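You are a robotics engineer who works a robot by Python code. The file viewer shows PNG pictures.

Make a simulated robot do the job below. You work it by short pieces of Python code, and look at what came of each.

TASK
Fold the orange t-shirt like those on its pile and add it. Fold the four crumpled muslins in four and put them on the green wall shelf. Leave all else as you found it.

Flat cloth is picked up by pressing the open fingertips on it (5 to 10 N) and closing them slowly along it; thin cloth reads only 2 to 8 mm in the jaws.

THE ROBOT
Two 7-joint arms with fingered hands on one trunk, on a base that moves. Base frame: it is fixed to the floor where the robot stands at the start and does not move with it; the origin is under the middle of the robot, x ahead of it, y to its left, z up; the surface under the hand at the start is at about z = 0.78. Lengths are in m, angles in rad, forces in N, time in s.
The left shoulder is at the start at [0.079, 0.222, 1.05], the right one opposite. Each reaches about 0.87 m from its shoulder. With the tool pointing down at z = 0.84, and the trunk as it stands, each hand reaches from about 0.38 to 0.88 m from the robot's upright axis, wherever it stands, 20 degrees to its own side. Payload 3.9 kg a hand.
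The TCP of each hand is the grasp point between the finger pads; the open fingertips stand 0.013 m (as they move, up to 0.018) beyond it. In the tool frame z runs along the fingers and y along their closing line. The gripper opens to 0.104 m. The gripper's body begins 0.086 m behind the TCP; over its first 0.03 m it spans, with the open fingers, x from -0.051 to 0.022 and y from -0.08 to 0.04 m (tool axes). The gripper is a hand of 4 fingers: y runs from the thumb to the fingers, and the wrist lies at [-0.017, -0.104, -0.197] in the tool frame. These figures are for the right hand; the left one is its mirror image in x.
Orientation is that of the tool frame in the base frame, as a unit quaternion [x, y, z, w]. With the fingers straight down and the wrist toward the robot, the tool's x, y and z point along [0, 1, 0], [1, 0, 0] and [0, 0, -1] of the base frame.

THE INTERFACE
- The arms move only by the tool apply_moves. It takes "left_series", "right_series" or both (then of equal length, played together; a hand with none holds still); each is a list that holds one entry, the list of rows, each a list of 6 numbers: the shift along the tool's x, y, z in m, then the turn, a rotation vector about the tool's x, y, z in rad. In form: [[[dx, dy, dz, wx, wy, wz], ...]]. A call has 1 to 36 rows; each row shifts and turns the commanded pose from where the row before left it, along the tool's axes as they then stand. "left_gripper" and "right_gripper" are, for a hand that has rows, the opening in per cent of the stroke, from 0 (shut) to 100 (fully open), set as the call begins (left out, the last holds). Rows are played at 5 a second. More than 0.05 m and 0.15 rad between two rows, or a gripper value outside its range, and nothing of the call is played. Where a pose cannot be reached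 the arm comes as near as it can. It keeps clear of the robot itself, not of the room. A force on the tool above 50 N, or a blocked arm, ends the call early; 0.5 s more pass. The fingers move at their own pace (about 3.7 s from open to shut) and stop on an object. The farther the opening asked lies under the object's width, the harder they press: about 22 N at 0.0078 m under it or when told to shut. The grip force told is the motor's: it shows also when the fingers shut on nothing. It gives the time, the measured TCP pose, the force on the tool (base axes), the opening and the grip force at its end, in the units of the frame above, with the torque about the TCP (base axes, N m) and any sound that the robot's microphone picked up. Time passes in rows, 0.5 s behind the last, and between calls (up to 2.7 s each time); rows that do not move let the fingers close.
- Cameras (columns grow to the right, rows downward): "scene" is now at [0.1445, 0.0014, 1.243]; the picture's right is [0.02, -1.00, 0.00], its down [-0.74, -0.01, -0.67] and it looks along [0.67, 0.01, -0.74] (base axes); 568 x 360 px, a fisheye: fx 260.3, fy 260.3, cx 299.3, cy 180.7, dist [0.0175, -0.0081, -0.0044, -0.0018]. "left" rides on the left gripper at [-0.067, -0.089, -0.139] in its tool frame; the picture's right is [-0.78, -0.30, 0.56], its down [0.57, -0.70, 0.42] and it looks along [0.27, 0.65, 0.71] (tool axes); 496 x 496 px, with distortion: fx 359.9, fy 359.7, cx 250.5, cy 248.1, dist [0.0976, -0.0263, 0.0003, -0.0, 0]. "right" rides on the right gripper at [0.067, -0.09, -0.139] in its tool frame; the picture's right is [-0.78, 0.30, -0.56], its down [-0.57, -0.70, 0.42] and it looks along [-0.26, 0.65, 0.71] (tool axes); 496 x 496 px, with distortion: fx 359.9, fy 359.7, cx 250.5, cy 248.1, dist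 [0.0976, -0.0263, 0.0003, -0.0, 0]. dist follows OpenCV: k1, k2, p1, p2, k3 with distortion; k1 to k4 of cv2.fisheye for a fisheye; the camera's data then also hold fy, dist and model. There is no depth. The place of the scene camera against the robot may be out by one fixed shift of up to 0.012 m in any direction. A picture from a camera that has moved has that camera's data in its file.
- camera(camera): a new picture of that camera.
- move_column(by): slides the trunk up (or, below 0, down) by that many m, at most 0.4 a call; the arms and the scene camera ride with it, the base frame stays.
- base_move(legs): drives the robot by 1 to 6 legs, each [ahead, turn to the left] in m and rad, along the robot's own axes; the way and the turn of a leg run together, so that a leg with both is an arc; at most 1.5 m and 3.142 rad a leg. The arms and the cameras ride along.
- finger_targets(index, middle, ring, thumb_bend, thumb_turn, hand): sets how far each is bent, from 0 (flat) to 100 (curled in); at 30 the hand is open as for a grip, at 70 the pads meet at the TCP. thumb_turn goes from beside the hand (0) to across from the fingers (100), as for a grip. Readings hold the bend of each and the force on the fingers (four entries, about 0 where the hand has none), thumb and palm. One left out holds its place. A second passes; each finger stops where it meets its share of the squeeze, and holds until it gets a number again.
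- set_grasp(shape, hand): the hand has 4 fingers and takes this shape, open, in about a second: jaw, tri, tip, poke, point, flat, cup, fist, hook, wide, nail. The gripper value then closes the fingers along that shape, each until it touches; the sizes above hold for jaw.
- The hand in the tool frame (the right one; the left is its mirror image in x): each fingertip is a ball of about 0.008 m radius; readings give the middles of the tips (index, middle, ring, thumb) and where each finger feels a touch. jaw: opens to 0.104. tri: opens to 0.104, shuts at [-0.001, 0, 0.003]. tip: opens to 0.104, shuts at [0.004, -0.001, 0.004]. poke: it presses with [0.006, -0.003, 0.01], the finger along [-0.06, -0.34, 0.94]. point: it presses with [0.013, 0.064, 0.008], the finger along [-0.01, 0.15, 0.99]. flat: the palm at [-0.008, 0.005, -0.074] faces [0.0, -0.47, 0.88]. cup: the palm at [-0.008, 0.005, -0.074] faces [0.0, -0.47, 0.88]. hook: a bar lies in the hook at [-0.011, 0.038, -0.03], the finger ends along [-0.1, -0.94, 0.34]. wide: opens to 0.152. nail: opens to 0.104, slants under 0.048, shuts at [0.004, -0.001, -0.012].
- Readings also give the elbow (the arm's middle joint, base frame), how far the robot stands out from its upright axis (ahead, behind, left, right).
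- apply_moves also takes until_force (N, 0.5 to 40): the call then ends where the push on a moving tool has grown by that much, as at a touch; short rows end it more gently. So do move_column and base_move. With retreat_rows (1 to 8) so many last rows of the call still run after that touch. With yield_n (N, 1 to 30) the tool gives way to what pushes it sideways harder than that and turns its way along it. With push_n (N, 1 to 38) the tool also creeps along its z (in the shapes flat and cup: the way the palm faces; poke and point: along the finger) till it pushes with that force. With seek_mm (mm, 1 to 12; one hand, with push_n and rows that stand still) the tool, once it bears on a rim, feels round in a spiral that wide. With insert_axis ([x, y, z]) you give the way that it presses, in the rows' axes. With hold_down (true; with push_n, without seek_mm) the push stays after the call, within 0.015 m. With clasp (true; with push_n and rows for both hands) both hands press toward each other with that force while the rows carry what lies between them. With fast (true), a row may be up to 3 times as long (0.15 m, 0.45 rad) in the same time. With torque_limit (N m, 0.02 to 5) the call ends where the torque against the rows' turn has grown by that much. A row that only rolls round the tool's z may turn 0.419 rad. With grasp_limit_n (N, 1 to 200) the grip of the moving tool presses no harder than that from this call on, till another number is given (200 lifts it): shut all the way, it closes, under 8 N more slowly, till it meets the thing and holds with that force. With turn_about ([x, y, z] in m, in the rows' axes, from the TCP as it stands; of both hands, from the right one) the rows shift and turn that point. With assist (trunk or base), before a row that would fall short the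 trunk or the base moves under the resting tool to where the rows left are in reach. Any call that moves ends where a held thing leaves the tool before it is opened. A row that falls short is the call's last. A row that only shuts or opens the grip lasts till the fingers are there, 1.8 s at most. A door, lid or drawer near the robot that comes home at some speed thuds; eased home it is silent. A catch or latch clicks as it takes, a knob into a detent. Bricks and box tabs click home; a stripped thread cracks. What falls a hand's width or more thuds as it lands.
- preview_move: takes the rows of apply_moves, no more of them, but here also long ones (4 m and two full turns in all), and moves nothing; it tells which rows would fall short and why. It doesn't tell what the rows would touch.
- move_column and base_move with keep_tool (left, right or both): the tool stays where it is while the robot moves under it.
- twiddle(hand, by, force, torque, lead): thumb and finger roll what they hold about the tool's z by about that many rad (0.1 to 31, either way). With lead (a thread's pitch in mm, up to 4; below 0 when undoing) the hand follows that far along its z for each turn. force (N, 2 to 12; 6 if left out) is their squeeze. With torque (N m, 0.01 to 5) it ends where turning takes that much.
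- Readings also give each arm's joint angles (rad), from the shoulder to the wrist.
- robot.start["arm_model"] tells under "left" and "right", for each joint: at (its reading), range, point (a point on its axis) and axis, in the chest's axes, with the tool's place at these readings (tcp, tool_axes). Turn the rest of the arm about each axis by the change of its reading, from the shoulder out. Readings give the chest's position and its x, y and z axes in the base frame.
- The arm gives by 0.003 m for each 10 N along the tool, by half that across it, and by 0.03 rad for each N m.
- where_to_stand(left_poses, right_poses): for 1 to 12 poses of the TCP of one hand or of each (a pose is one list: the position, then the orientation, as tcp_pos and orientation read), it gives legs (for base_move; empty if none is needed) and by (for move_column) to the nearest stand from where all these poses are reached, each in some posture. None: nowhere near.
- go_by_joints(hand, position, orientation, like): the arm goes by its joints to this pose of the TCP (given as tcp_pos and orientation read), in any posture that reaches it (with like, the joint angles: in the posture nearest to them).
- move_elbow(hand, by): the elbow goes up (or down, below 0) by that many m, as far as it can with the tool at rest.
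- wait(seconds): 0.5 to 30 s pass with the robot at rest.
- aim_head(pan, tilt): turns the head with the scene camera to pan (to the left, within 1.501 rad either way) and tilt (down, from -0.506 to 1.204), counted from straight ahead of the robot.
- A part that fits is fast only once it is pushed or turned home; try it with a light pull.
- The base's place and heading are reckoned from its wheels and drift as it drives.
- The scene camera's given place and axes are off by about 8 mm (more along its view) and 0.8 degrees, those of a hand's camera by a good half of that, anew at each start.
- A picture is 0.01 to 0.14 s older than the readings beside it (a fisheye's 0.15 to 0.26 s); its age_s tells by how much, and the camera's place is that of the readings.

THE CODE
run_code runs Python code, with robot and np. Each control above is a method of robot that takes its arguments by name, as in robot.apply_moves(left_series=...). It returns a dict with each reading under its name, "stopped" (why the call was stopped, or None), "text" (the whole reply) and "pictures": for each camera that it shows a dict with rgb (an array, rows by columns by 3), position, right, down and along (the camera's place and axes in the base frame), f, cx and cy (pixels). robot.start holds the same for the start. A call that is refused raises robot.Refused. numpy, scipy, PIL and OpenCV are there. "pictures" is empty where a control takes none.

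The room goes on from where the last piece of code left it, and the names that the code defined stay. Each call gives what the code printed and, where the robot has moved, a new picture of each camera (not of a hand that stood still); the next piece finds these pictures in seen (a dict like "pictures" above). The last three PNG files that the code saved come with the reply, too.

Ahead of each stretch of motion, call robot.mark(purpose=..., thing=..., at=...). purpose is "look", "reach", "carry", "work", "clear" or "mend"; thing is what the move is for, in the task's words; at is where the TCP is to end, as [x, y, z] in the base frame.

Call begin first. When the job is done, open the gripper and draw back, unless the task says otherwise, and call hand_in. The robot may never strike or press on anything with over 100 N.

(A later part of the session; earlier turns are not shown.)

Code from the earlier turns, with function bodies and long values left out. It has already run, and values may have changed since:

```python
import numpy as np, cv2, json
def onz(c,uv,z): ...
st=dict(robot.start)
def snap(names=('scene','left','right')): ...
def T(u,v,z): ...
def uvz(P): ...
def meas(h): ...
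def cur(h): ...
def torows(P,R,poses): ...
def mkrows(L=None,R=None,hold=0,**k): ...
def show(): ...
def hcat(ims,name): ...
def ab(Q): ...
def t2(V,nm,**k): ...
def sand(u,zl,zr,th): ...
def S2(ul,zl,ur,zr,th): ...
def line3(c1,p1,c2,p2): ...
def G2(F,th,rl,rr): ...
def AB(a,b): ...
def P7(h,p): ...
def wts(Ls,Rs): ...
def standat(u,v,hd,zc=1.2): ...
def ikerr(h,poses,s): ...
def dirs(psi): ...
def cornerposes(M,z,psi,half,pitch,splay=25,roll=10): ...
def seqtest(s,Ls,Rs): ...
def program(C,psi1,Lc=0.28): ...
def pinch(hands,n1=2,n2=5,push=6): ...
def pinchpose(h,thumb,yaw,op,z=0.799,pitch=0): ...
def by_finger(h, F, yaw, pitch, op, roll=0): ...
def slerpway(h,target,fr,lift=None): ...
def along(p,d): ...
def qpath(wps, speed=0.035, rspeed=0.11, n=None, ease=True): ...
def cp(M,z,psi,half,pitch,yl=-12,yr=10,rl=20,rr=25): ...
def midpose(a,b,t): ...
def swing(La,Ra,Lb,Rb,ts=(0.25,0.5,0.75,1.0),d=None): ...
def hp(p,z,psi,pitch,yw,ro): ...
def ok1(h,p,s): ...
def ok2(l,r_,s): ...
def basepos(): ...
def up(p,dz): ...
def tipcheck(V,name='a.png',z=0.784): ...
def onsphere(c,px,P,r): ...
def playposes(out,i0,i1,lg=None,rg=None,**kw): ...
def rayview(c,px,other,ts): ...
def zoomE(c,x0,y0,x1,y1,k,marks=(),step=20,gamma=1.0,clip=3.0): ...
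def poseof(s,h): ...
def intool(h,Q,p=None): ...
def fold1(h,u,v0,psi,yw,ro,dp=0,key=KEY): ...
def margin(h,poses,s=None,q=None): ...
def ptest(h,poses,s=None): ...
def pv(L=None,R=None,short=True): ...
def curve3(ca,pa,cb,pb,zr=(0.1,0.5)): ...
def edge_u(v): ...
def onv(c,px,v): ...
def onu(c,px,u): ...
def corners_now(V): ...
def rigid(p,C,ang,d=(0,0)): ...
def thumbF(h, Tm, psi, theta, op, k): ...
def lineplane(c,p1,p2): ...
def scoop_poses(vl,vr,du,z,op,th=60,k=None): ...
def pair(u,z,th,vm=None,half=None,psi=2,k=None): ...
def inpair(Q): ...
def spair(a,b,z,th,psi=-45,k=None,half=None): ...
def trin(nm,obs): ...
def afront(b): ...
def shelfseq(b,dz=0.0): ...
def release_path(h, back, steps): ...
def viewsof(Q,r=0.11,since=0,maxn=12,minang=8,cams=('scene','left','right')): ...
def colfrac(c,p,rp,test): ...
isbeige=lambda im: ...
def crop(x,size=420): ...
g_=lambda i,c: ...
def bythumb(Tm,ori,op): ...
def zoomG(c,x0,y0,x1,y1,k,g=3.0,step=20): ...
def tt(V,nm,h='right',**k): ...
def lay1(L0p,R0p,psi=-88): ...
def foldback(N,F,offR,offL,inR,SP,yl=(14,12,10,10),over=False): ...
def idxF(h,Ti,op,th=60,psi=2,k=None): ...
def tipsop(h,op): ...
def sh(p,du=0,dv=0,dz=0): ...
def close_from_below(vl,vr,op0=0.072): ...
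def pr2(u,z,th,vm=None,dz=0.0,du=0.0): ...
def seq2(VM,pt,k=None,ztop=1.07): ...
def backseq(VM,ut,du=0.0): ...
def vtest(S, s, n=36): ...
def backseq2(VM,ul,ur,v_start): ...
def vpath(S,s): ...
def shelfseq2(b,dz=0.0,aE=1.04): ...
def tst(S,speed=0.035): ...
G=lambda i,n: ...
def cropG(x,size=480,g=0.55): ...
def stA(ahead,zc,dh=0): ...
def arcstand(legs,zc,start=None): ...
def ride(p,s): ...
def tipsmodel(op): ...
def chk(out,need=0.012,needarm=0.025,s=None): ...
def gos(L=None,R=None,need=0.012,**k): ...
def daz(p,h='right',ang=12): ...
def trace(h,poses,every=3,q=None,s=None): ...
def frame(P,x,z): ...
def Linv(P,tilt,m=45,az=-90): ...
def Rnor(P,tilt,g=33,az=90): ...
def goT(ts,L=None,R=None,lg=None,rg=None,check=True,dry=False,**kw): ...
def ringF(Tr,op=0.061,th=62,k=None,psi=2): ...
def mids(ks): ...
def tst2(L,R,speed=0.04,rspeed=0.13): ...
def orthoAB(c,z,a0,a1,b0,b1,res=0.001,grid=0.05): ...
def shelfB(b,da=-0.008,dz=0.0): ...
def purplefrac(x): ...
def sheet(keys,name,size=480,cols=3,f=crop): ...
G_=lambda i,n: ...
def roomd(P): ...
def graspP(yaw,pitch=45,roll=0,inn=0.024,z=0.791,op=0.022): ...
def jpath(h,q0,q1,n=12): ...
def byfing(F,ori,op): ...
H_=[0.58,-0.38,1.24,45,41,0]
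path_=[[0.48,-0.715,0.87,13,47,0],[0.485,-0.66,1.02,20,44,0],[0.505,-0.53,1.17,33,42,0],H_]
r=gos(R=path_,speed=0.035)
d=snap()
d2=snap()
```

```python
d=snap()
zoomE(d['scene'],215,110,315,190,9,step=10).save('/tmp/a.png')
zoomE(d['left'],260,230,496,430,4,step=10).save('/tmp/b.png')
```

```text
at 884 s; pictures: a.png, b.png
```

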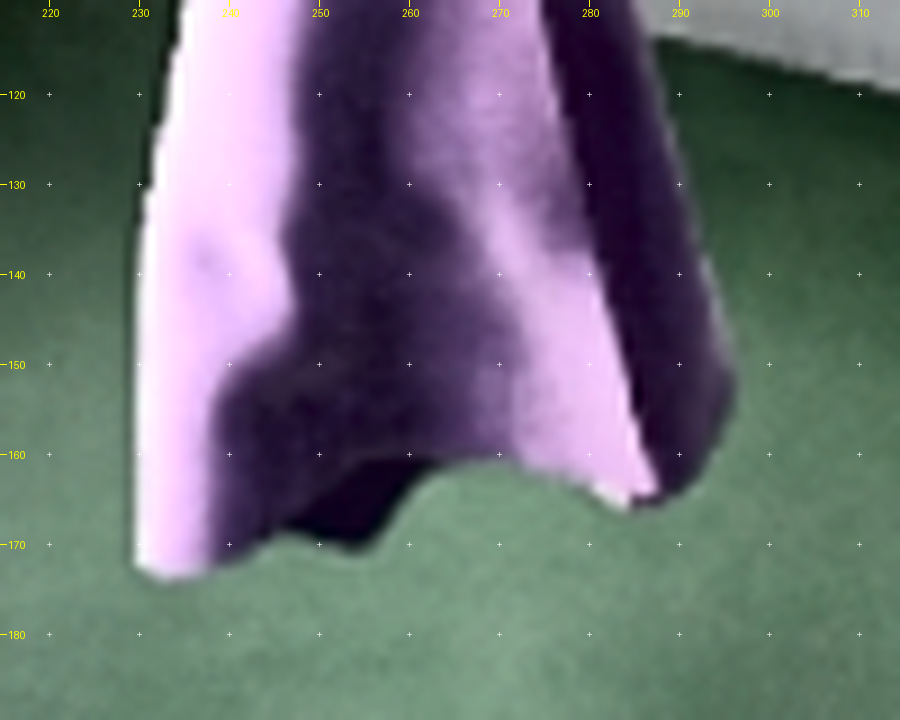

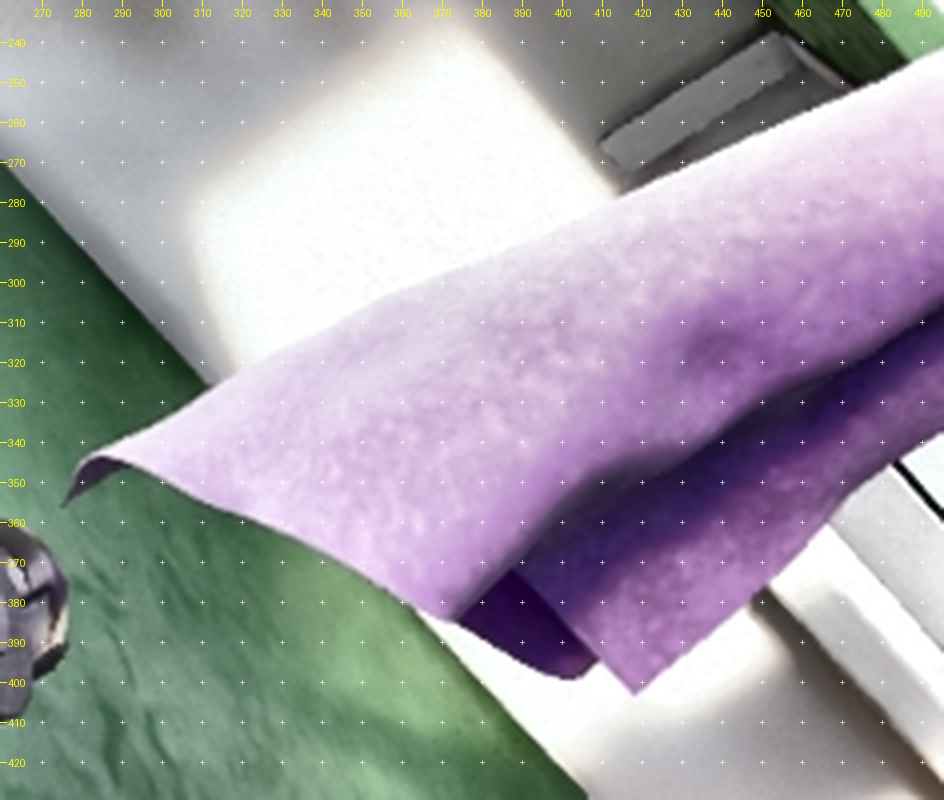

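```python
Bc=t2(d,'B',scene=(287.5,164.5),left=(418,402))
for Q,e in curve3(d['left'],[(410,394),(400,384),(388,372)],d['scene'],[(287.5,164.5),(278,162.5),(270,160.5),(255,160.5),(246,168)],zr=(0.2,0.6)): print('lower hem',np.round(Q,4),round(e,1))
for Q,e in curve3(d['left'],[(435,389),(450,378),(470,355),(495,338)],d['scene'],[(287.5,164.5),(283,148),(280,135),(275,110),(268,85)],zr=(0.2,0.6)): print('upper hem',np.round(Q,4),round(e,1))
t2(d,'front fold',scene=(234,173.5),left=(370,384))
t2(d,'bottom corner',scene=(254,170),left=(275,356))
t2(d,'rear fold',scene=(287,166),left=(402,399))
t2(d2,'B',scene=(287,166),left=(421,406))
```

```text
B [ 0.5238 -0.4158  0.9673] [[np.float64(0.0), np.float64(0.0)], [np.float64(-0.0), np.float64(-0.1)]]
lower hem [ 0.5318 -0.4054  0.967 ] 0.0
lower hem [ 0.542  -0.393   0.9666] 0.0
lower hem [ 0.5469 -0.3405  0.9753] 0.0
upper hem [ 0.5267 -0.4127  0.9899] 0.1
upper hem [ 0.529  -0.4097  1.0088] 0.0
upper hem [ 0.5384 -0.4072  1.0375] 0.1
upper hem [ 0.5412 -0.4046  1.0651] 0.1
front fold [ 0.538  -0.2984  0.9676] [[np.float64(0.1), np.float64(0.3)], [np.float64(0.1), np.float64(-0.8)]]
bottom corner [ 0.6251 -0.3532  0.8664] [[np.float64(0.1), np.float64(0.7)], [np.float64(0.4), np.float64(-1.7)]]
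rear fold [ 0.5325 -0.4173  0.9538] [[np.float64(-0.0), np.float64(-0.1)], [np.float64(-0.1), np.float64(0.3)]]
B [ 0.5192 -0.4131  0.9682] [[np.float64(0.0), np.float64(-0.0)], [np.float64(-0.1), np.float64(0.0)]]
at 884 s; pictures: none, as the robot has not moved
```

```python
def rot2(p,deg): a=np.radians(deg); return np.array([[np.cos(a),-np.sin(a)],[np.sin(a),np.cos(a)]])@np.array(p)
cr=np.array(cur('right')); H2=[0.61,-0.385,1.24,-35,41,0]
Bp=np.array(H2[:2])+rot2(Bc[:2]-cr[:2],-35-cr[3]); print(Bp)
f_=dirs(-29)[0]; preL=[*(Bp-0.075*f_),0.985,-29,0,-85]; print(np.round(preL,3))
Lw=[[0.505,-0.19,0.983,-15,0,-85],preL]; Rw=[[0.595,-0.383,1.24,5,41,0],H2]
print(tst2(Lw,Rw,rspeed=0.08)); a,out=mkrows(Lw,Rw,speed=0.04,rspeed=0.08); print(chk(out))
q=trace('right',out['right'],every=4); trace('left',out['left'],every=6)
```

```text
[ 0.5645 -0.3348]
[  0.499  -0.298   0.985 -29.      0.    -85.   ]
(['every row is in reach'], 20)
[]
   0 [0.58, -0.38, 1.24, 42.9, 40.88, 0.62] [ 1.92  1.16 -1.71  1.98  0.97  0.05  1.  ] 0.0
   4 [0.59, -0.38, 1.24, 26.32, 40.92, 0.26] [ 1.52  1.08 -1.24  2.08  0.62 -0.51  1.21] 0.0
   8 [0.59, -0.38, 1.24, 9.14, 40.99, 0.03] [ 1.54  0.96 -1.22  2.1   0.44 -0.94  1.42] 0.0
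   12 [0.6, -0.38, 1.24, -7.75, 41.03, -0.05] [ 1.63  0.8  -1.28  2.05  0.4  -1.34  1.56] 0.0
   16 [0.61, -0.38, 1.24, -25.45, 41.03, -0.04] [ 1.73  0.6  -1.33  1.89  0.44 -1.68  1.67] 0.0
   19 [0.61, -0.38, 1.24, -35.0, 41.0, -0.0] [ 1.77  0.49 -1.34  1.77  0.47 -1.84  1.72] 0.0
   0 [0.55, -0.11, 0.98, -5.18, -0.19, -84.78] [-0.62  0.92  0.41  2.08  2.46 -0.64  0.07] 0.0
   6 [0.52, -0.16, 0.98, -11.3, -0.05, -84.94] [-0.61  0.95  0.33  2.17  2.44 -0.62  0.07] 0.0
   12 [0.5, -0.22, 0.98, -19.15, 0.03, -85.03] [-0.48  1.01  0.17  2.2   2.41 -0.58  0.1 ] 0.0
   18 [0.5, -0.29, 0.98, -28.39, 0.0, -85.0] [-0.16  1.05 -0.1   2.13  2.34 -0.57  0.17] 0.0
   19 [0.5, -0.3, 0.98, -29.0, -0.0, -85.0] [-0.14  1.05 -0.12  2.13  2.34 -0.57  0.17] 0.0
at 885 s; pictures: scene
```

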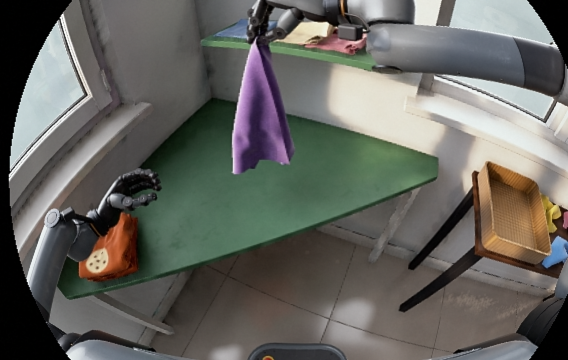

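```python
robot.mark(purpose='reach',thing='purple muslin',at=list(T(Bp[0]+0.02,Bp[1]-0.01,0.985)))
r=gos(L=Lw,R=Rw,speed=0.04,rspeed=0.08); print(r['stopped']); show()
d=snap()
```

```text
None
left [  0.4991  -0.2987   0.9851 -28.8414   0.1574 -84.9896] F [1.1, -0.4, 0.5] open 0.0348 grip 0.1 ff [0.1, 0.0, 0.0, 0.1, 0.0, 0.1] elb [0.249 0.162 1.038] q [-0.145, 1.031, -0.115, 2.129, 2.318, -0.578, 0.183]
right [  0.6101  -0.3856   1.2401 -34.7999  41.1449  -0.1468] F [0.3, -0.4, -0.3] open 0.0 grip 21.8 ff [0.0, 0.0, 0.0, 0.0, 0.1, 0.0] elb [ 0.279 -0.595  1.284] q [1.773, 0.49, -1.349, 1.772, 0.473, -1.833, 1.719]
clock 889.7 chest [0.1025, -0.2294, 1.1908] base [0.1034, -0.2296, -0.022]
at 890 s; pictures: scene, right, left
```

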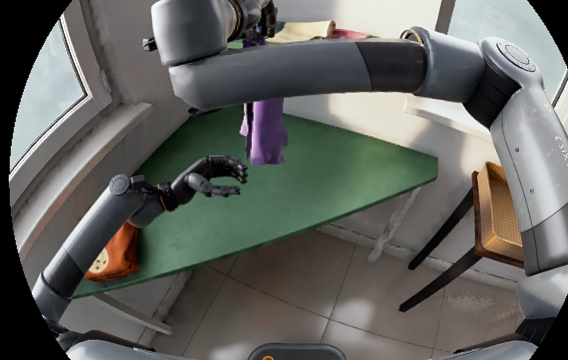

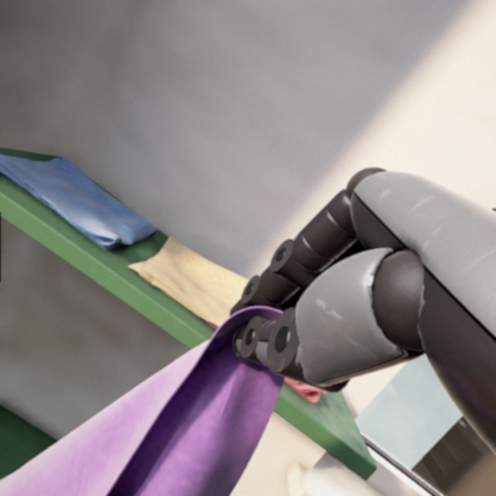

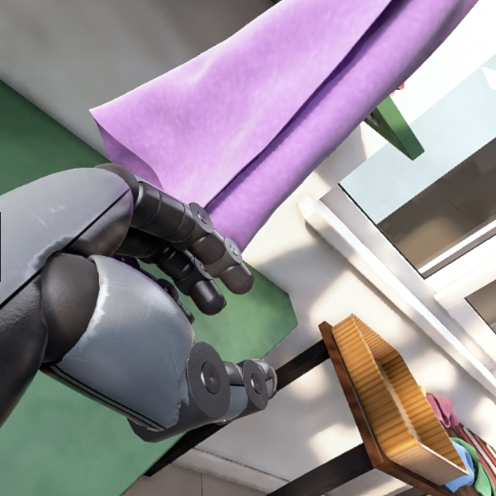

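```python
d=snap()
Bq=list(Bp)+[0.967]
zoomE(d['scene'],190,60,330,210,6,step=10,marks=[Bq]).save('/tmp/a.png')
zoomE(d['left'],180,150,496,440,3,step=20,marks=[Bq]).save('/tmp/b.png')
```

```text
at 891 s; pictures: a.png, b.png
```

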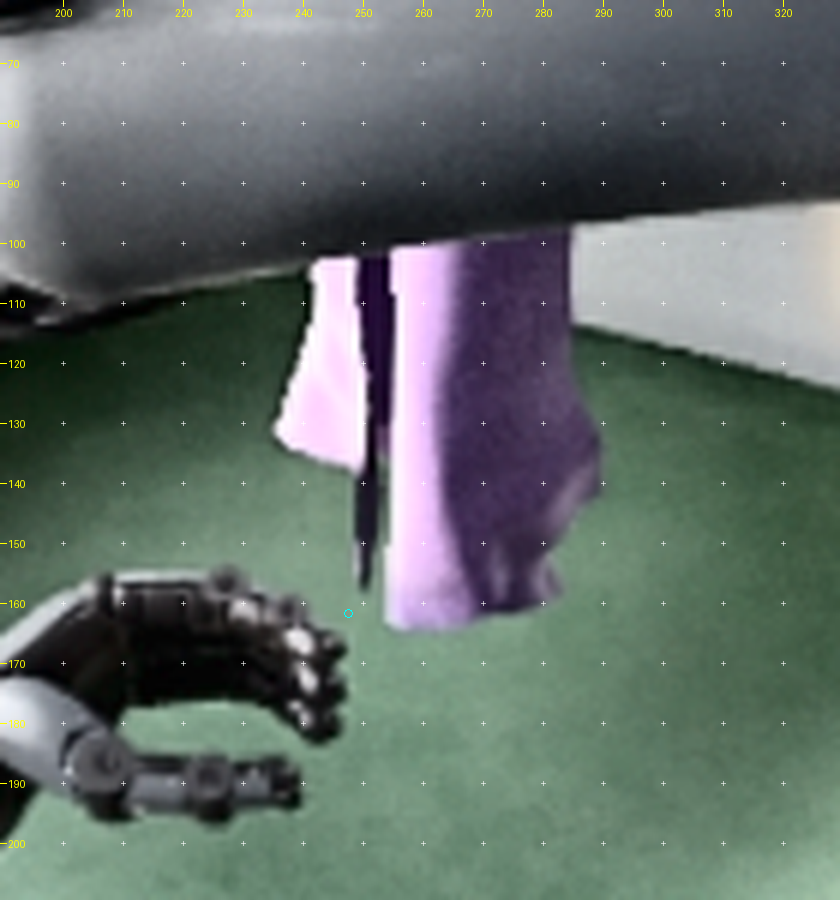

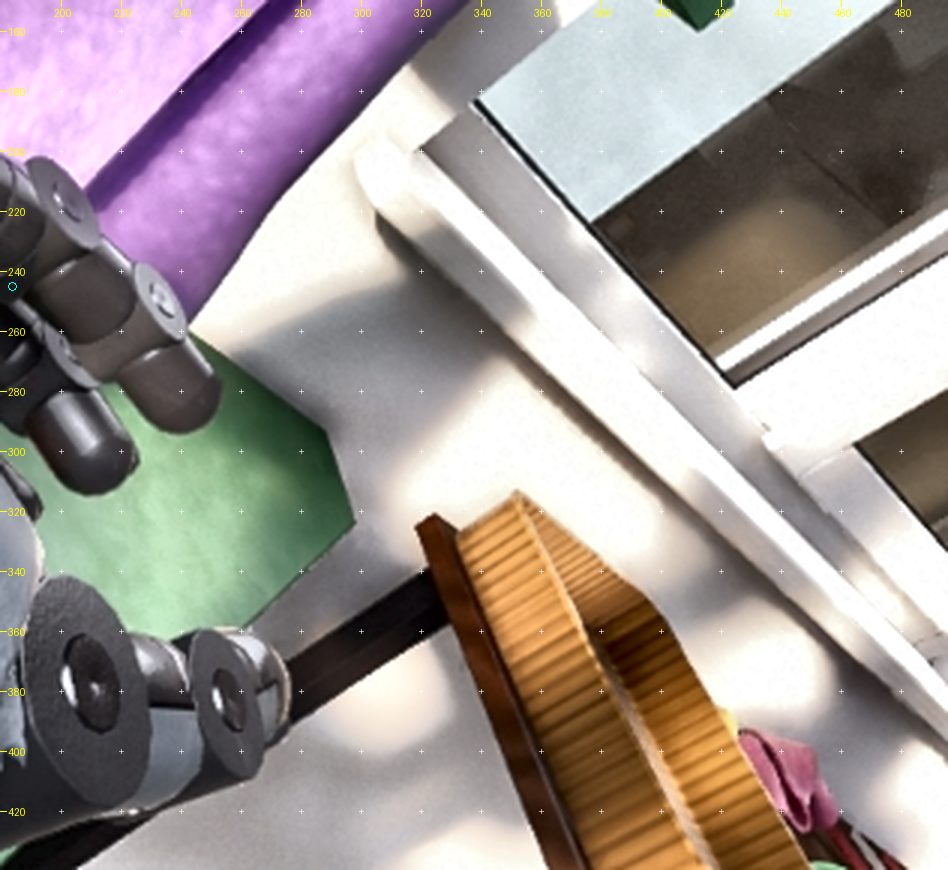

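```python
d=snap()
zoomE(d['left'],70,0,496,300,2.4,step=20).save('/tmp/b.png')
tl=along(cur('left'),[0,-0.0348/2-0.009,0.002]); il=along(cur('left'),[-0.009,0.0348/2+0.008,0.004])
zoomE(d['scene'],215,95,300,200,10,step=10,marks=[tl,il]).save('/tmp/a.png')
print(np.round(tl[:3],4),np.round(il[:3],4))
```

```text
[ 0.475  -0.2877  0.9849] [ 0.519  -0.3151  0.9938]
at 891 s; pictures: b.png, a.png
```

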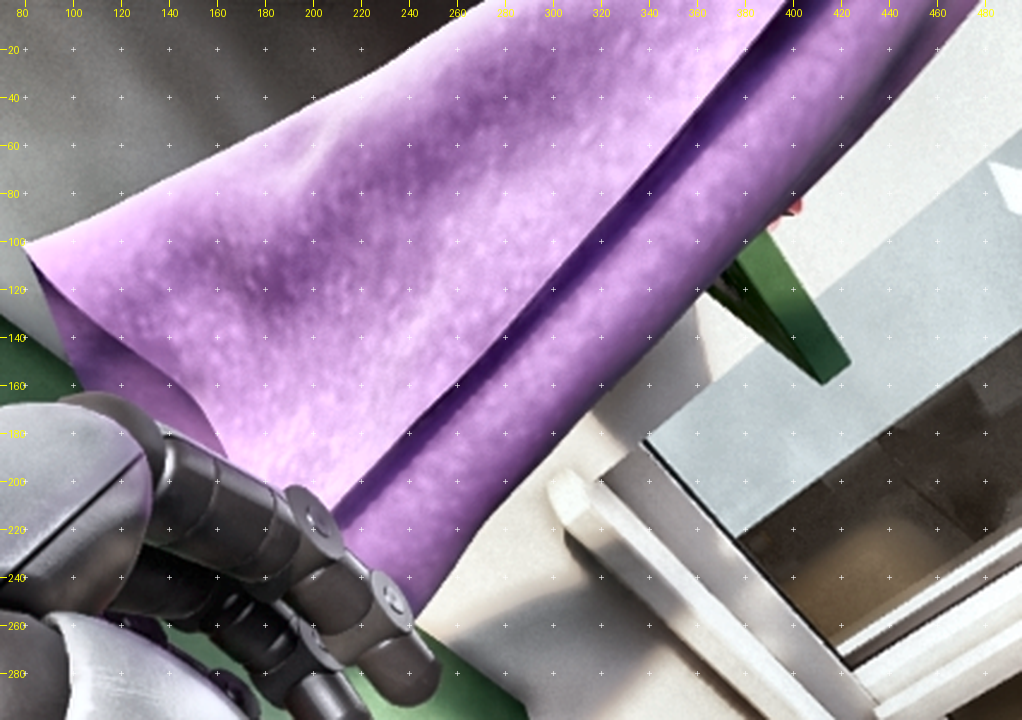

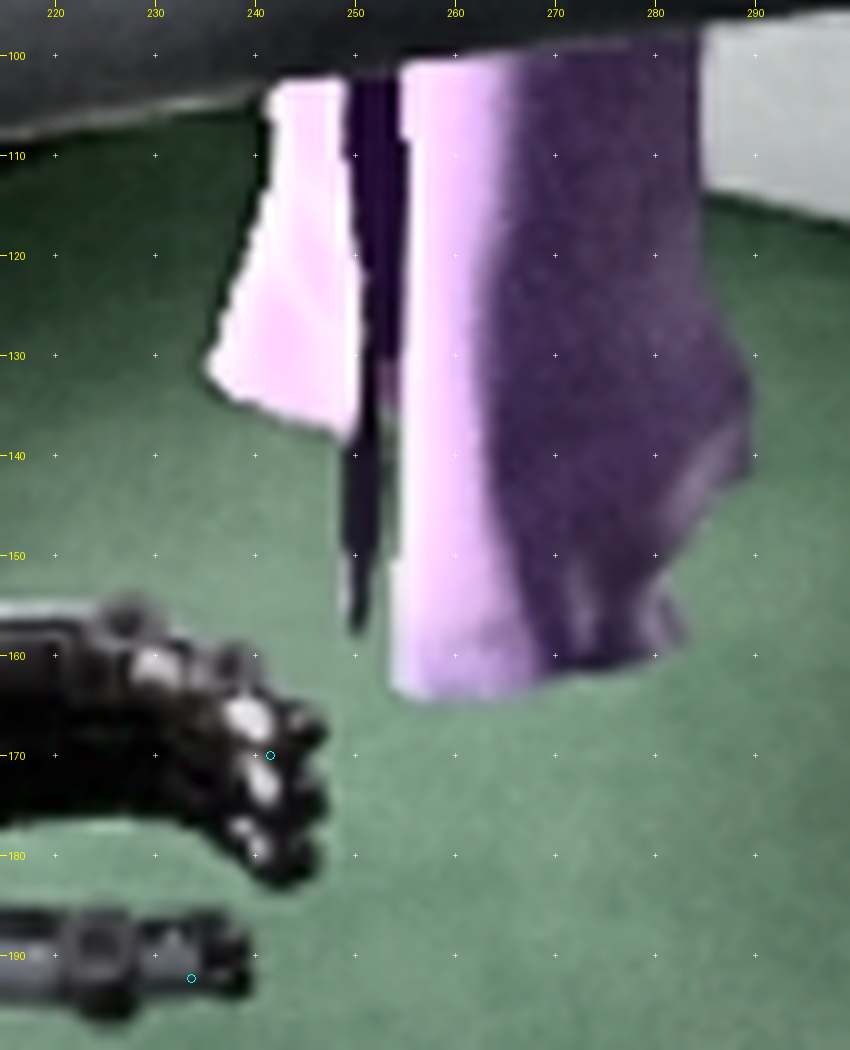

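```python
for Q,e in curve3(d['left'],[(210,210),(240,178),(280,134),(320,88),(360,42)],d['scene'],[(250,158),(250,150),(250.5,137),(250.5,122),(249,103),(249,80)],zr=(0.15,0.5)): print('upper hem',np.round(Q,4),round(e,1))
for Q,e in curve3(d['left'],[(163,188),(150,165),(130,149),(105,131),(82,102)],d['scene'],[(250,158),(249,148),(248.5,138),(238,135),(235,131)],zr=(0.15,0.5)): print('lower hem',np.round(Q,4),round(e,1))
for z in(0.96,0.967,0.975): print('B',np.round(uvz(onz(d['scene'],np.array([[250,158.]]),z)[0]),4),'nose',np.round(uvz(onz(d['scene'],np.array([[260,164.]]),z-0.012)[0]),4))
print(np.round(uvz(d['scene']['position']),3))
P_=(0.58,-0.34)
for yl in(15,30,45,60,75):
  for pt,ro in((0,-85),(20,-85),(-20,-85),(0,-65),(0,-105)):
    p=[P_[0],P_[1],0.985,yl,pt,ro]; pre_=along(p,[0,0,-0.06])
    t=robot.preview_move(left_series=[torows(*meas('left'),[midpose(cur('left'),pre_) if False else pre_,p])])['text']
    print(yl,pt,ro,'ok' if 'every row' in t else t[27:140],margin('left',[pre_,p]))
```

```text
upper hem [ 0.5748 -0.3461  0.9906] 0.1
upper hem [ 0.5793 -0.3514  1.0178] 0.1
upper hem [ 0.585  -0.3571  1.0532] 0.1
upper hem [ 0.5899 -0.3598  1.0869] 0.0
upper hem [ 0.5948 -0.3633  1.1177] 0.0
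lower hem [ 0.6116 -0.3491  0.9699] 0.0
lower hem [ 0.6342 -0.3533  0.9694] 0.0
lower hem [ 0.6524 -0.3499  0.9649] 0.0
lower hem [ 0.6668 -0.3377  0.9628] 0.0
lower hem [ 0.6868 -0.3285  0.9655] 0.0
B [ 0.5815 -0.3435  0.96  ] nose [ 0.5661 -0.3623  0.948 ]
B [ 0.5743 -0.3427  0.967 ] nose [ 0.5594 -0.3612  0.955 ]
B [ 0.5661 -0.3418  0.975 ] nose [ 0.5517 -0.36    0.963 ]
[ 0.148 -0.296  1.382]
15 0 -85 ok (np.float64(0.0), np.float64(0.12), np.float64(0.113))
15 20 -85 ok (np.float64(0.0), np.float64(0.18), np.float64(0.085))
15 -20 -85 ok (np.float64(0.0), np.float64(0.01), np.float64(0.128))
15 0 -65 ok (np.float64(0.059), np.float64(0.01), np.float64(0.166))
15 0 -105 ok (np.float64(0.0), np.float64(0.35), np.float64(0.044))
30 0 -85 ok (np.float64(0.0), np.float64(0.04), np.float64(0.131))
30 20 -85 ok (np.float64(0.0), np.float64(0.09), np.float64(0.091))
30 -20 -85  row 1, 2 (row 1: joint 4, 5 at its end (1 is at the shoulder); short by 0.005 m and 0.105 rad; another posture o (np.float64(0.042), np.float64(0.01), np.float64(0.147))
30 0 -65 ok (np.float64(0.063), np.float64(0.01), np.float64(0.153))
30 0 -105 ok (np.float64(0.0), np.float64(0.26), np.float64(0.065))
45 0 -85 ok (np.float64(0.0), np.float64(0.03), np.float64(0.143))
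45 20 -85 ok (np.float64(0.0), np.float64(0.09), np.float64(0.101))
45 -20 -85 ok (np.float64(0.0), np.float64(0.01), np.float64(0.156))
45 0 -65 ok (np.float64(0.011), np.float64(0.01), np.float64(0.109))
45 0 -105 ok (np.float64(0.0), np.float64(0.27), np.float64(0.071))
60 0 -85 ok (np.float64(0.0), np.float64(0.13), np.float64(0.15))
60 20 -85 ok (np.float64(0.0), np.float64(0.2), np.float64(0.107))
60 -20 -85 ok (np.float64(0.0), np.float64(0.04), np.float64(0.156))
60 0 -65 ok (np.float64(0.0), np.float64(0.05), np.float64(0.095))
60 0 -105 ok (np.float64(0.0), np.float64(0.38), np.float64(0.074))
75 0 -85 ok (np.float64(0.0), np.float64(0.01), np.float64(0.141))
75 20 -85 ok (np.float64(0.0), np.float64(0.12), np.float64(0.103))
75 -20 -85 ok (np.float64(0.0), np.float64(0.01), np.float64(0.156))
75 0 -65 ok (np.float64(0.0), np.float64(0.02), np.float64(0.144))
75 0 -105 ok (np.float64(0.0), np.float64(0.32), np.float64(0.069))
at 891 s; pictures: scene
```

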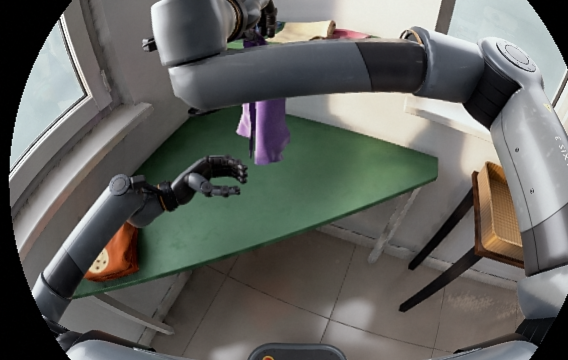

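```python
oriL=(72,3,-88)
preL=bythumb((0.528,-0.344,0.988),oriL,0.026); print(np.round(preL,3))
Lw=[[0.497,-0.308,0.987,20,1,-86],preL]
a,out=mkrows(Lw,None,speed=0.04,rspeed=0.12); print(robot.preview_move(**a)['text'][:200],chk(out),len(out['left']))
r=gos(L=Lw,speed=0.04,rspeed=0.12,lg=25); print(r['stopped']); show()
d=snap()
tl=along(cur('left'),[0,-st['left_opening']/2-0.009,0.002]); il=along(cur('left'),[-0.009,st['left_opening']/2+0.008,0.004])
zoomE(d['scene'],215,95,300,200,9,step=10,marks=[tl,il]).save('/tmp/a.png')
zoomE(d['left'],130,130,430,430,3,step=20,marks=[tl,il,(0.572,-0.3425,0.968)]).save('/tmp/b.png')
```

```text
[  0.533  -0.322   0.989  72.      3.    -88.   ]
every row is in reach
left fingertips at the last pose, as now bent (base frame): [[0.616, -0.089, 0.999], [0.615, -0.088, 0.979], [0.61, -0.088, 0.958], [0.617, -0.14, 0.987]] [] 17
None
left [  0.5331  -0.3224   0.9887  71.909    2.9694 -87.7142] F [0.8, -0.1, 0.5] open 0.0246 grip 0.0 ff [0.1, 0.1, 0.0, 0.0, 0.0, 0.1] elb [ 0.11  -0.079  0.904] q [-0.236, -0.031, -0.689, 2.197, 1.548, 1.267, -0.548]
right [  0.6099  -0.3858   1.2396 -34.7248  41.1635  -0.3468] F [0.2, -0.4, -0.2] open 0.0 grip 22.3 ff [0.0, 0.0, 0.0, 0.0, 0.1, 0.0] elb [ 0.279 -0.595  1.283] q [1.773, 0.49, -1.349, 1.772, 0.475, -1.834, 1.719]
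clock 894.8 chest [0.103, -0.2295, 1.1897] base [0.1034, -0.2296, -0.022]
at 895 s; pictures: scene, left, a.png, b.png
```

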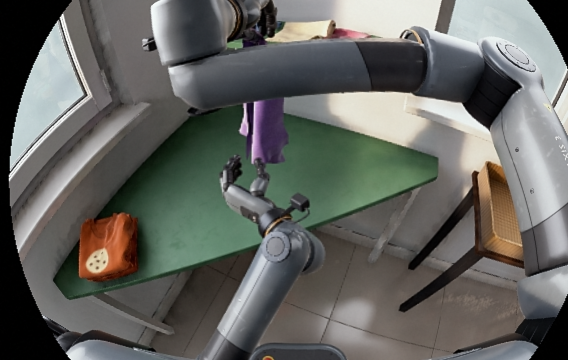

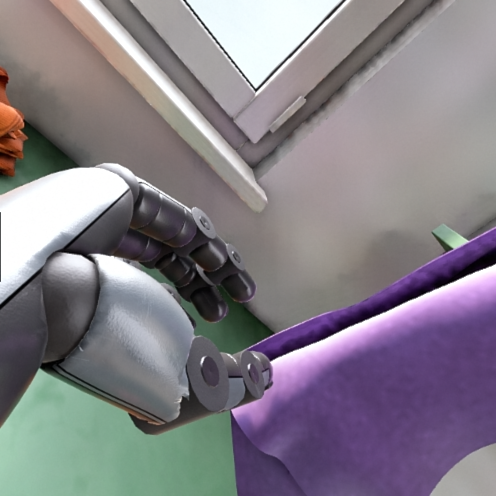

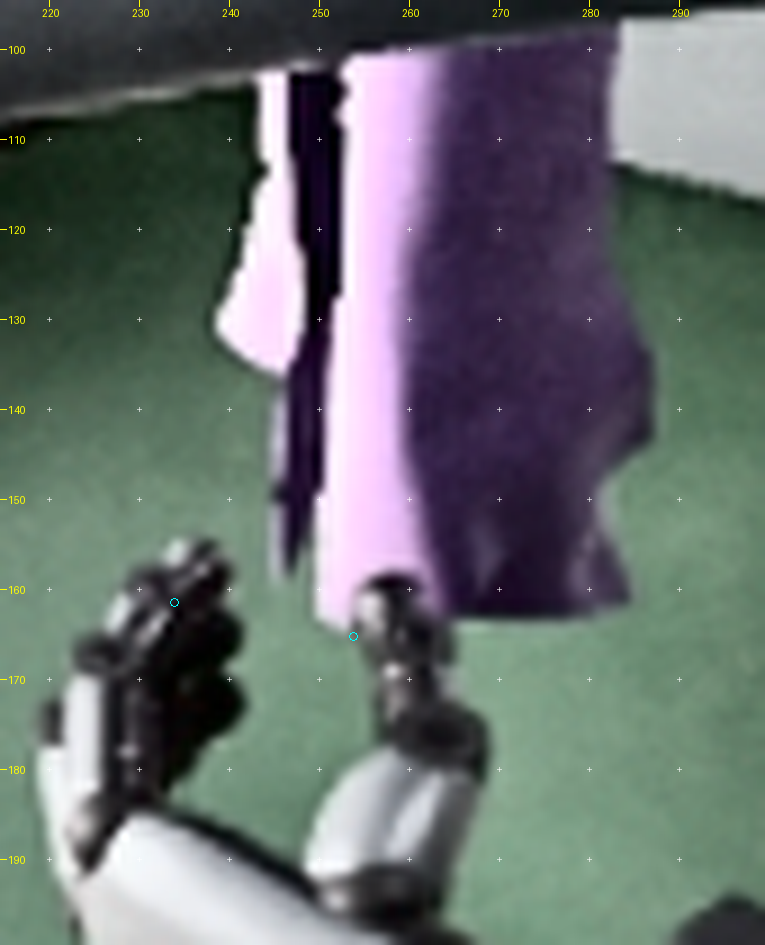

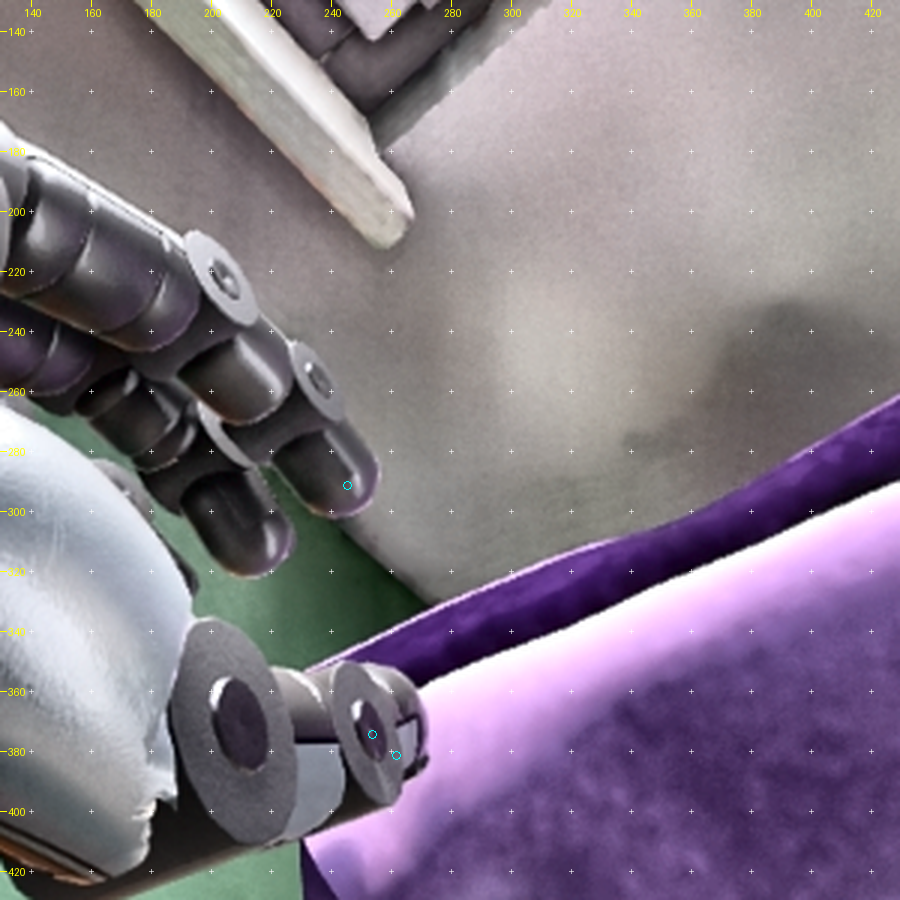

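```python
ds=[snap(('scene','left')) for _ in range(3)]
hcat([zoomE(x['scene'],215,110,300,200,5.5,step=10) for x in ds],'/tmp/a.png')
hcat([zoomE(x['left'],200,250,440,440,2,step=20) for x in ds],'/tmp/b.png')
```

```text
at 896 s; pictures: a.png, b.png
```

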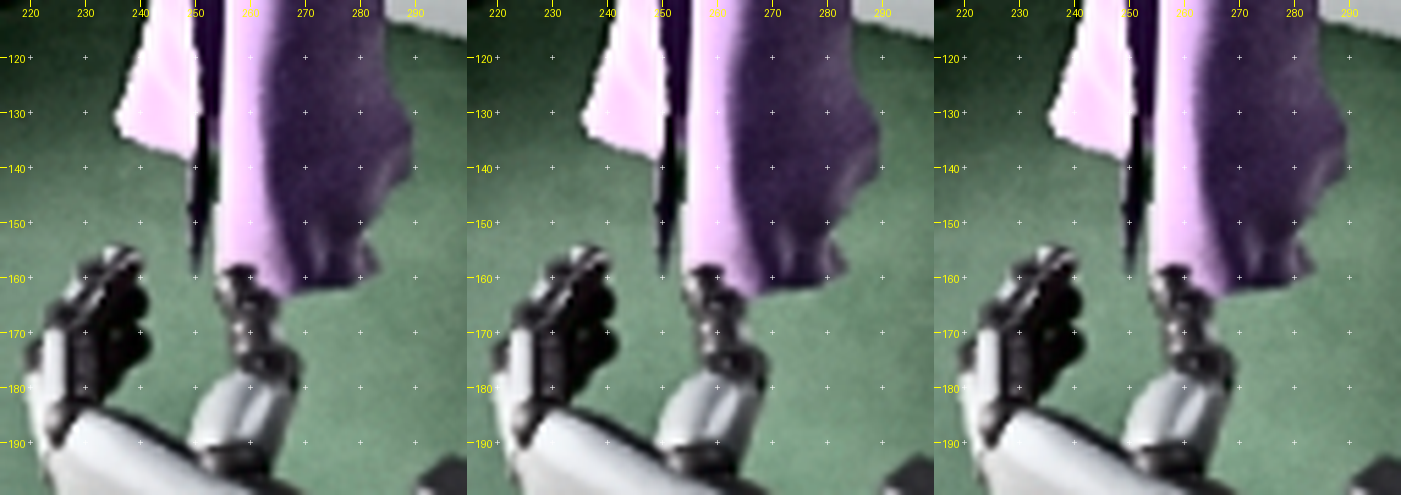

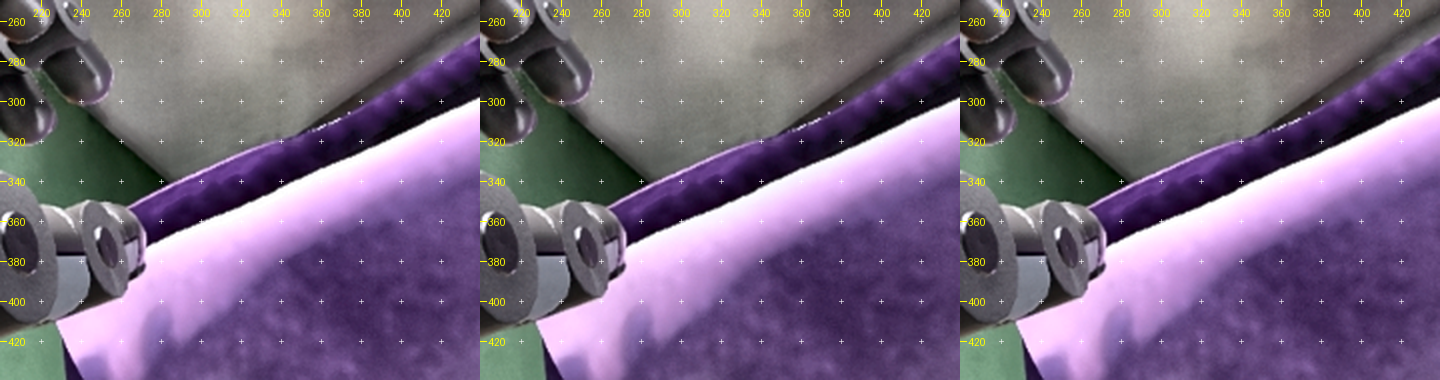

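```python
off=np.array([-4,2.5])
for dd,pl,ps in((ds[0],[(266,353),(300,334),(340,318)],[(250,158),(250,150),(250.5,137),(250.5,122),(249,103)]),(d,[(235,352),(270,334),(300,320),(335,309)],[(246,158),(246,150),(247,137),(248,122),(247,103)])):
    for Q,e in curve3(dd['left'],pl,dd['scene'],np.array(ps)+off,zr=(0.12,0.4)): print('hem',np.round(Q,4),round(e,1))
    print('B',np.round(uvz(onz(dd['scene'],np.array([ps[0]])+off,0.968)[0]),4))
print(np.round(tl[:3],4))
t2(ds[0],'nose bottom',left=(228,410),scene=np.array((257,164))+off)
```

```text
hem [ 0.5619 -0.3331  0.9831] 0.0
hem [ 0.5593 -0.3359  1.006 ] 0.0
hem [ 0.5631 -0.3403  1.0271] 0.0
B [ 0.5679 -0.3322  0.968 ]
hem [ 0.5734 -0.32    0.9612] 2.3
hem [ 0.5646 -0.3257  0.9899] 0.0
hem [ 0.565  -0.3292  1.0087] 0.0
hem [ 0.5702 -0.3343  1.0266] 0.0
B [ 0.5713 -0.3237  0.968 ]
[ 0.5284 -0.3432  0.9875]
nose bottom [ 0.5686 -0.3452  0.9425] [[np.float64(0.4), np.float64(0.8)], [np.float64(-0.2), np.float64(0.1)]]
at 896 s; pictures: none, as the robot has not moved
```

```python
Lw=[bythumb((0.540,-0.332,0.988),oriL,0.025),bythumb((0.556,-0.335,0.988),oriL,0.025),bythumb((0.572,-0.339,0.988),oriL,0.025),bythumb((0.588,-0.342,0.988),oriL,0.025)]
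r=goT([0.6,1.2,1.7,2.2],L=Lw); print(r['stopped']); show()
d=snap()
tl=along(cur('left'),[0,-st['left_opening']/2-0.009,0.002]); il=along(cur('left'),[-0.009,st['left_opening']/2+0.008,0.004])
zoomE(d['scene'],215,95,300,200,9,step=10,marks=[tl,il]).save('/tmp/a.png')
zoomE(d['left'],130,130,430,430,3,step=20,marks=[tl,il]).save('/tmp/b.png')
```

```text
None
left [  0.5924  -0.321    0.9898  71.8446   2.711  -88.2757] F [0.9, -0.2, 0.6] open 0.0246 grip 0.0 ff [0.0, 0.0, 0.1, 0.0, 0.0, 0.1] elb [ 0.224 -0.045  0.906] q [0.08, 0.22, -0.63, 2.105, 1.859, 1.478, -0.51]
right [  0.6098  -0.3855   1.2395 -34.7248  41.1635  -0.3468] F [0.3, -0.3, 0.0] open 0.0 grip 22.1 ff [0.0, 0.0, 0.0, 0.1, 0.0, 0.0] elb [ 0.279 -0.595  1.283] q [1.775, 0.49, -1.347, 1.772, 0.475, -1.834, 1.717]
clock 898.3 chest [0.103, -0.2292, 1.1893] base [0.1034, -0.2296, -0.022]
at 899 s; pictures: scene, left, a.png, b.png
```

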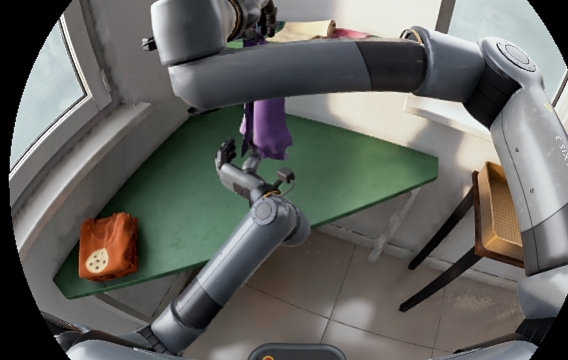

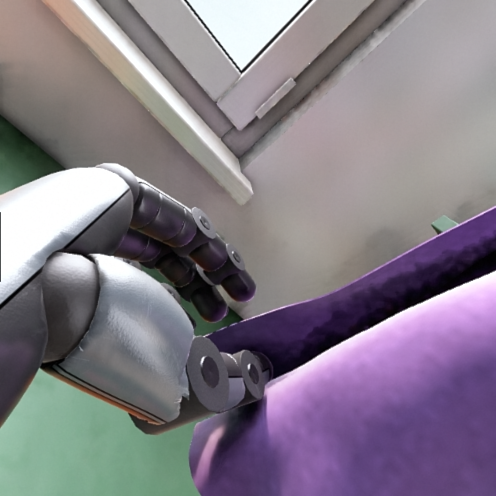

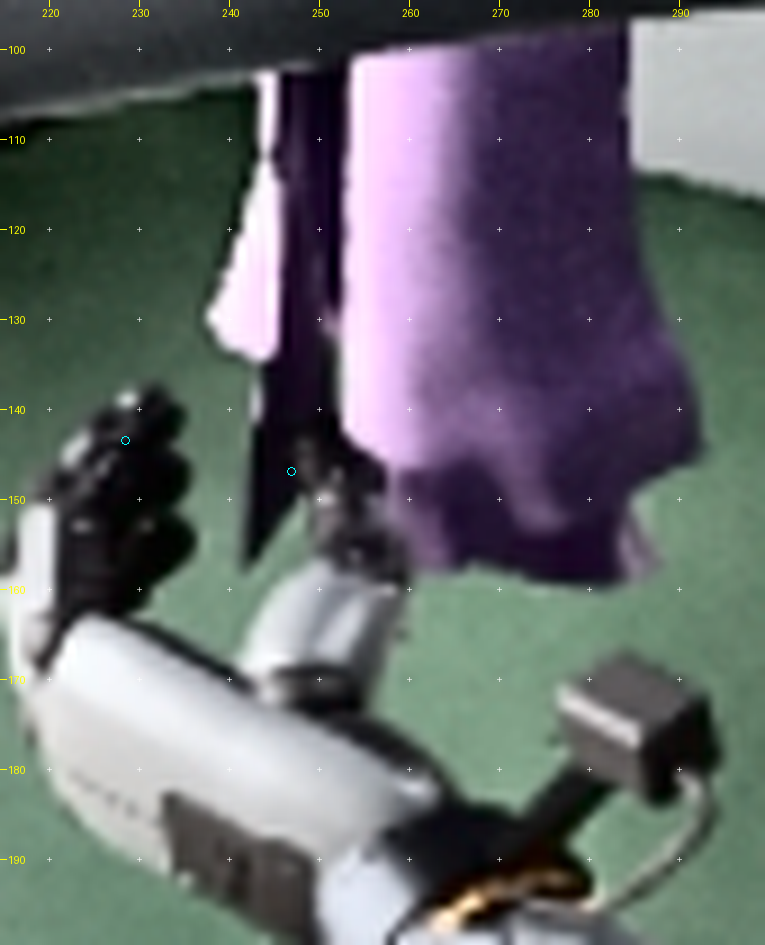

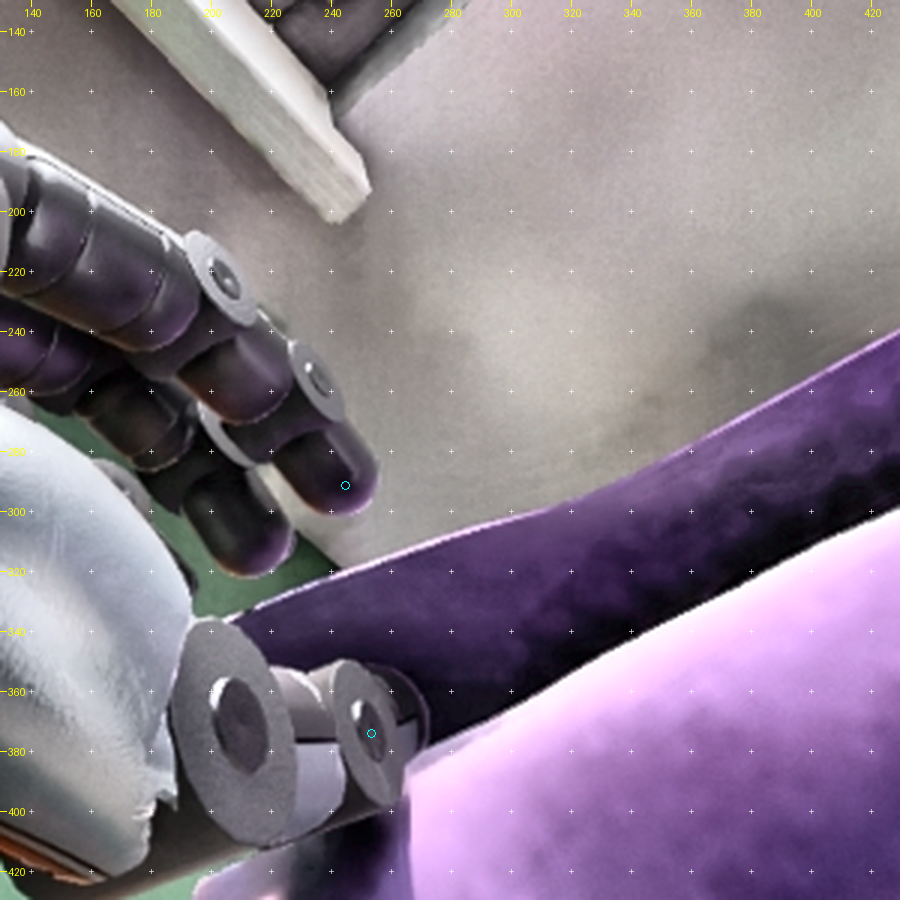

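```python
for Q,e in curve3(d['left'],[(208,335),(240,321),(280,306),(320,296)],d['scene'],np.array([(241.5,158),(242.5,145),(244.5,135),(245.5,122),(245,103)])+off,zr=(0.1,0.4)): print('hem',np.round(Q,4),round(e,1))
print('B',np.round(uvz(onz(d['scene'],np.array([(241.5,158)])+off,0.968)[0]),4),'thumb',np.round(tl[:3],4))
Lw=[bythumb((0.590,-0.339,0.988),oriL,0.011),bythumb((0.590,-0.336,0.988),oriL,0.0),bythumb((0.590,-0.336,0.988),oriL,0.0)]
r=goT([0.6,1.0,1.6],L=Lw,lg=0); print(r['stopped']); show()
d=snap()
zoomE(d['scene'],215,95,300,200,9,step=10).save('/tmp/a.png')
zoomE(d['left'],130,130,430,430,3,step=20).save('/tmp/b.png')
```

```text
hem [ 0.577  -0.3181  0.9834] 0.0
hem [ 0.5775 -0.3218  1.0002] 0.0
hem [ 0.5758 -0.3276  1.02  ] 0.0
hem [ 0.5805 -0.333   1.0352] 0.0
B [ 0.5744 -0.3138  0.968 ] thumb [ 0.5877 -0.3418  0.9887]
None
left [  0.5912  -0.3264   0.9888  72.2271   3.2995 -87.7307] F [1.1, 0.0, 1.0] open 0.0 grip 21.9 ff [0.0, 0.0, 0.0, 0.0, 0.0, 0.0] elb [ 0.234 -0.046  0.909] q [0.112, 0.232, -0.656, 2.086, 1.868, 1.522, -0.51]
right [  0.6097  -0.3854   1.2397 -34.7248  41.1635  -0.3468] F [0.4, -0.1, -0.6] open 0.0 grip 22.4 ff [0.0, 0.0, 0.0, 0.0, 0.0, 0.0] elb [ 0.279 -0.595  1.283] q [1.773, 0.49, -1.349, 1.772, 0.473, -1.834, 1.719]
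clock 901.1 chest [0.1028, -0.2292, 1.1905] base [0.1034, -0.2296, -0.022]
at 901 s; pictures: scene, left, a.png, b.png
```

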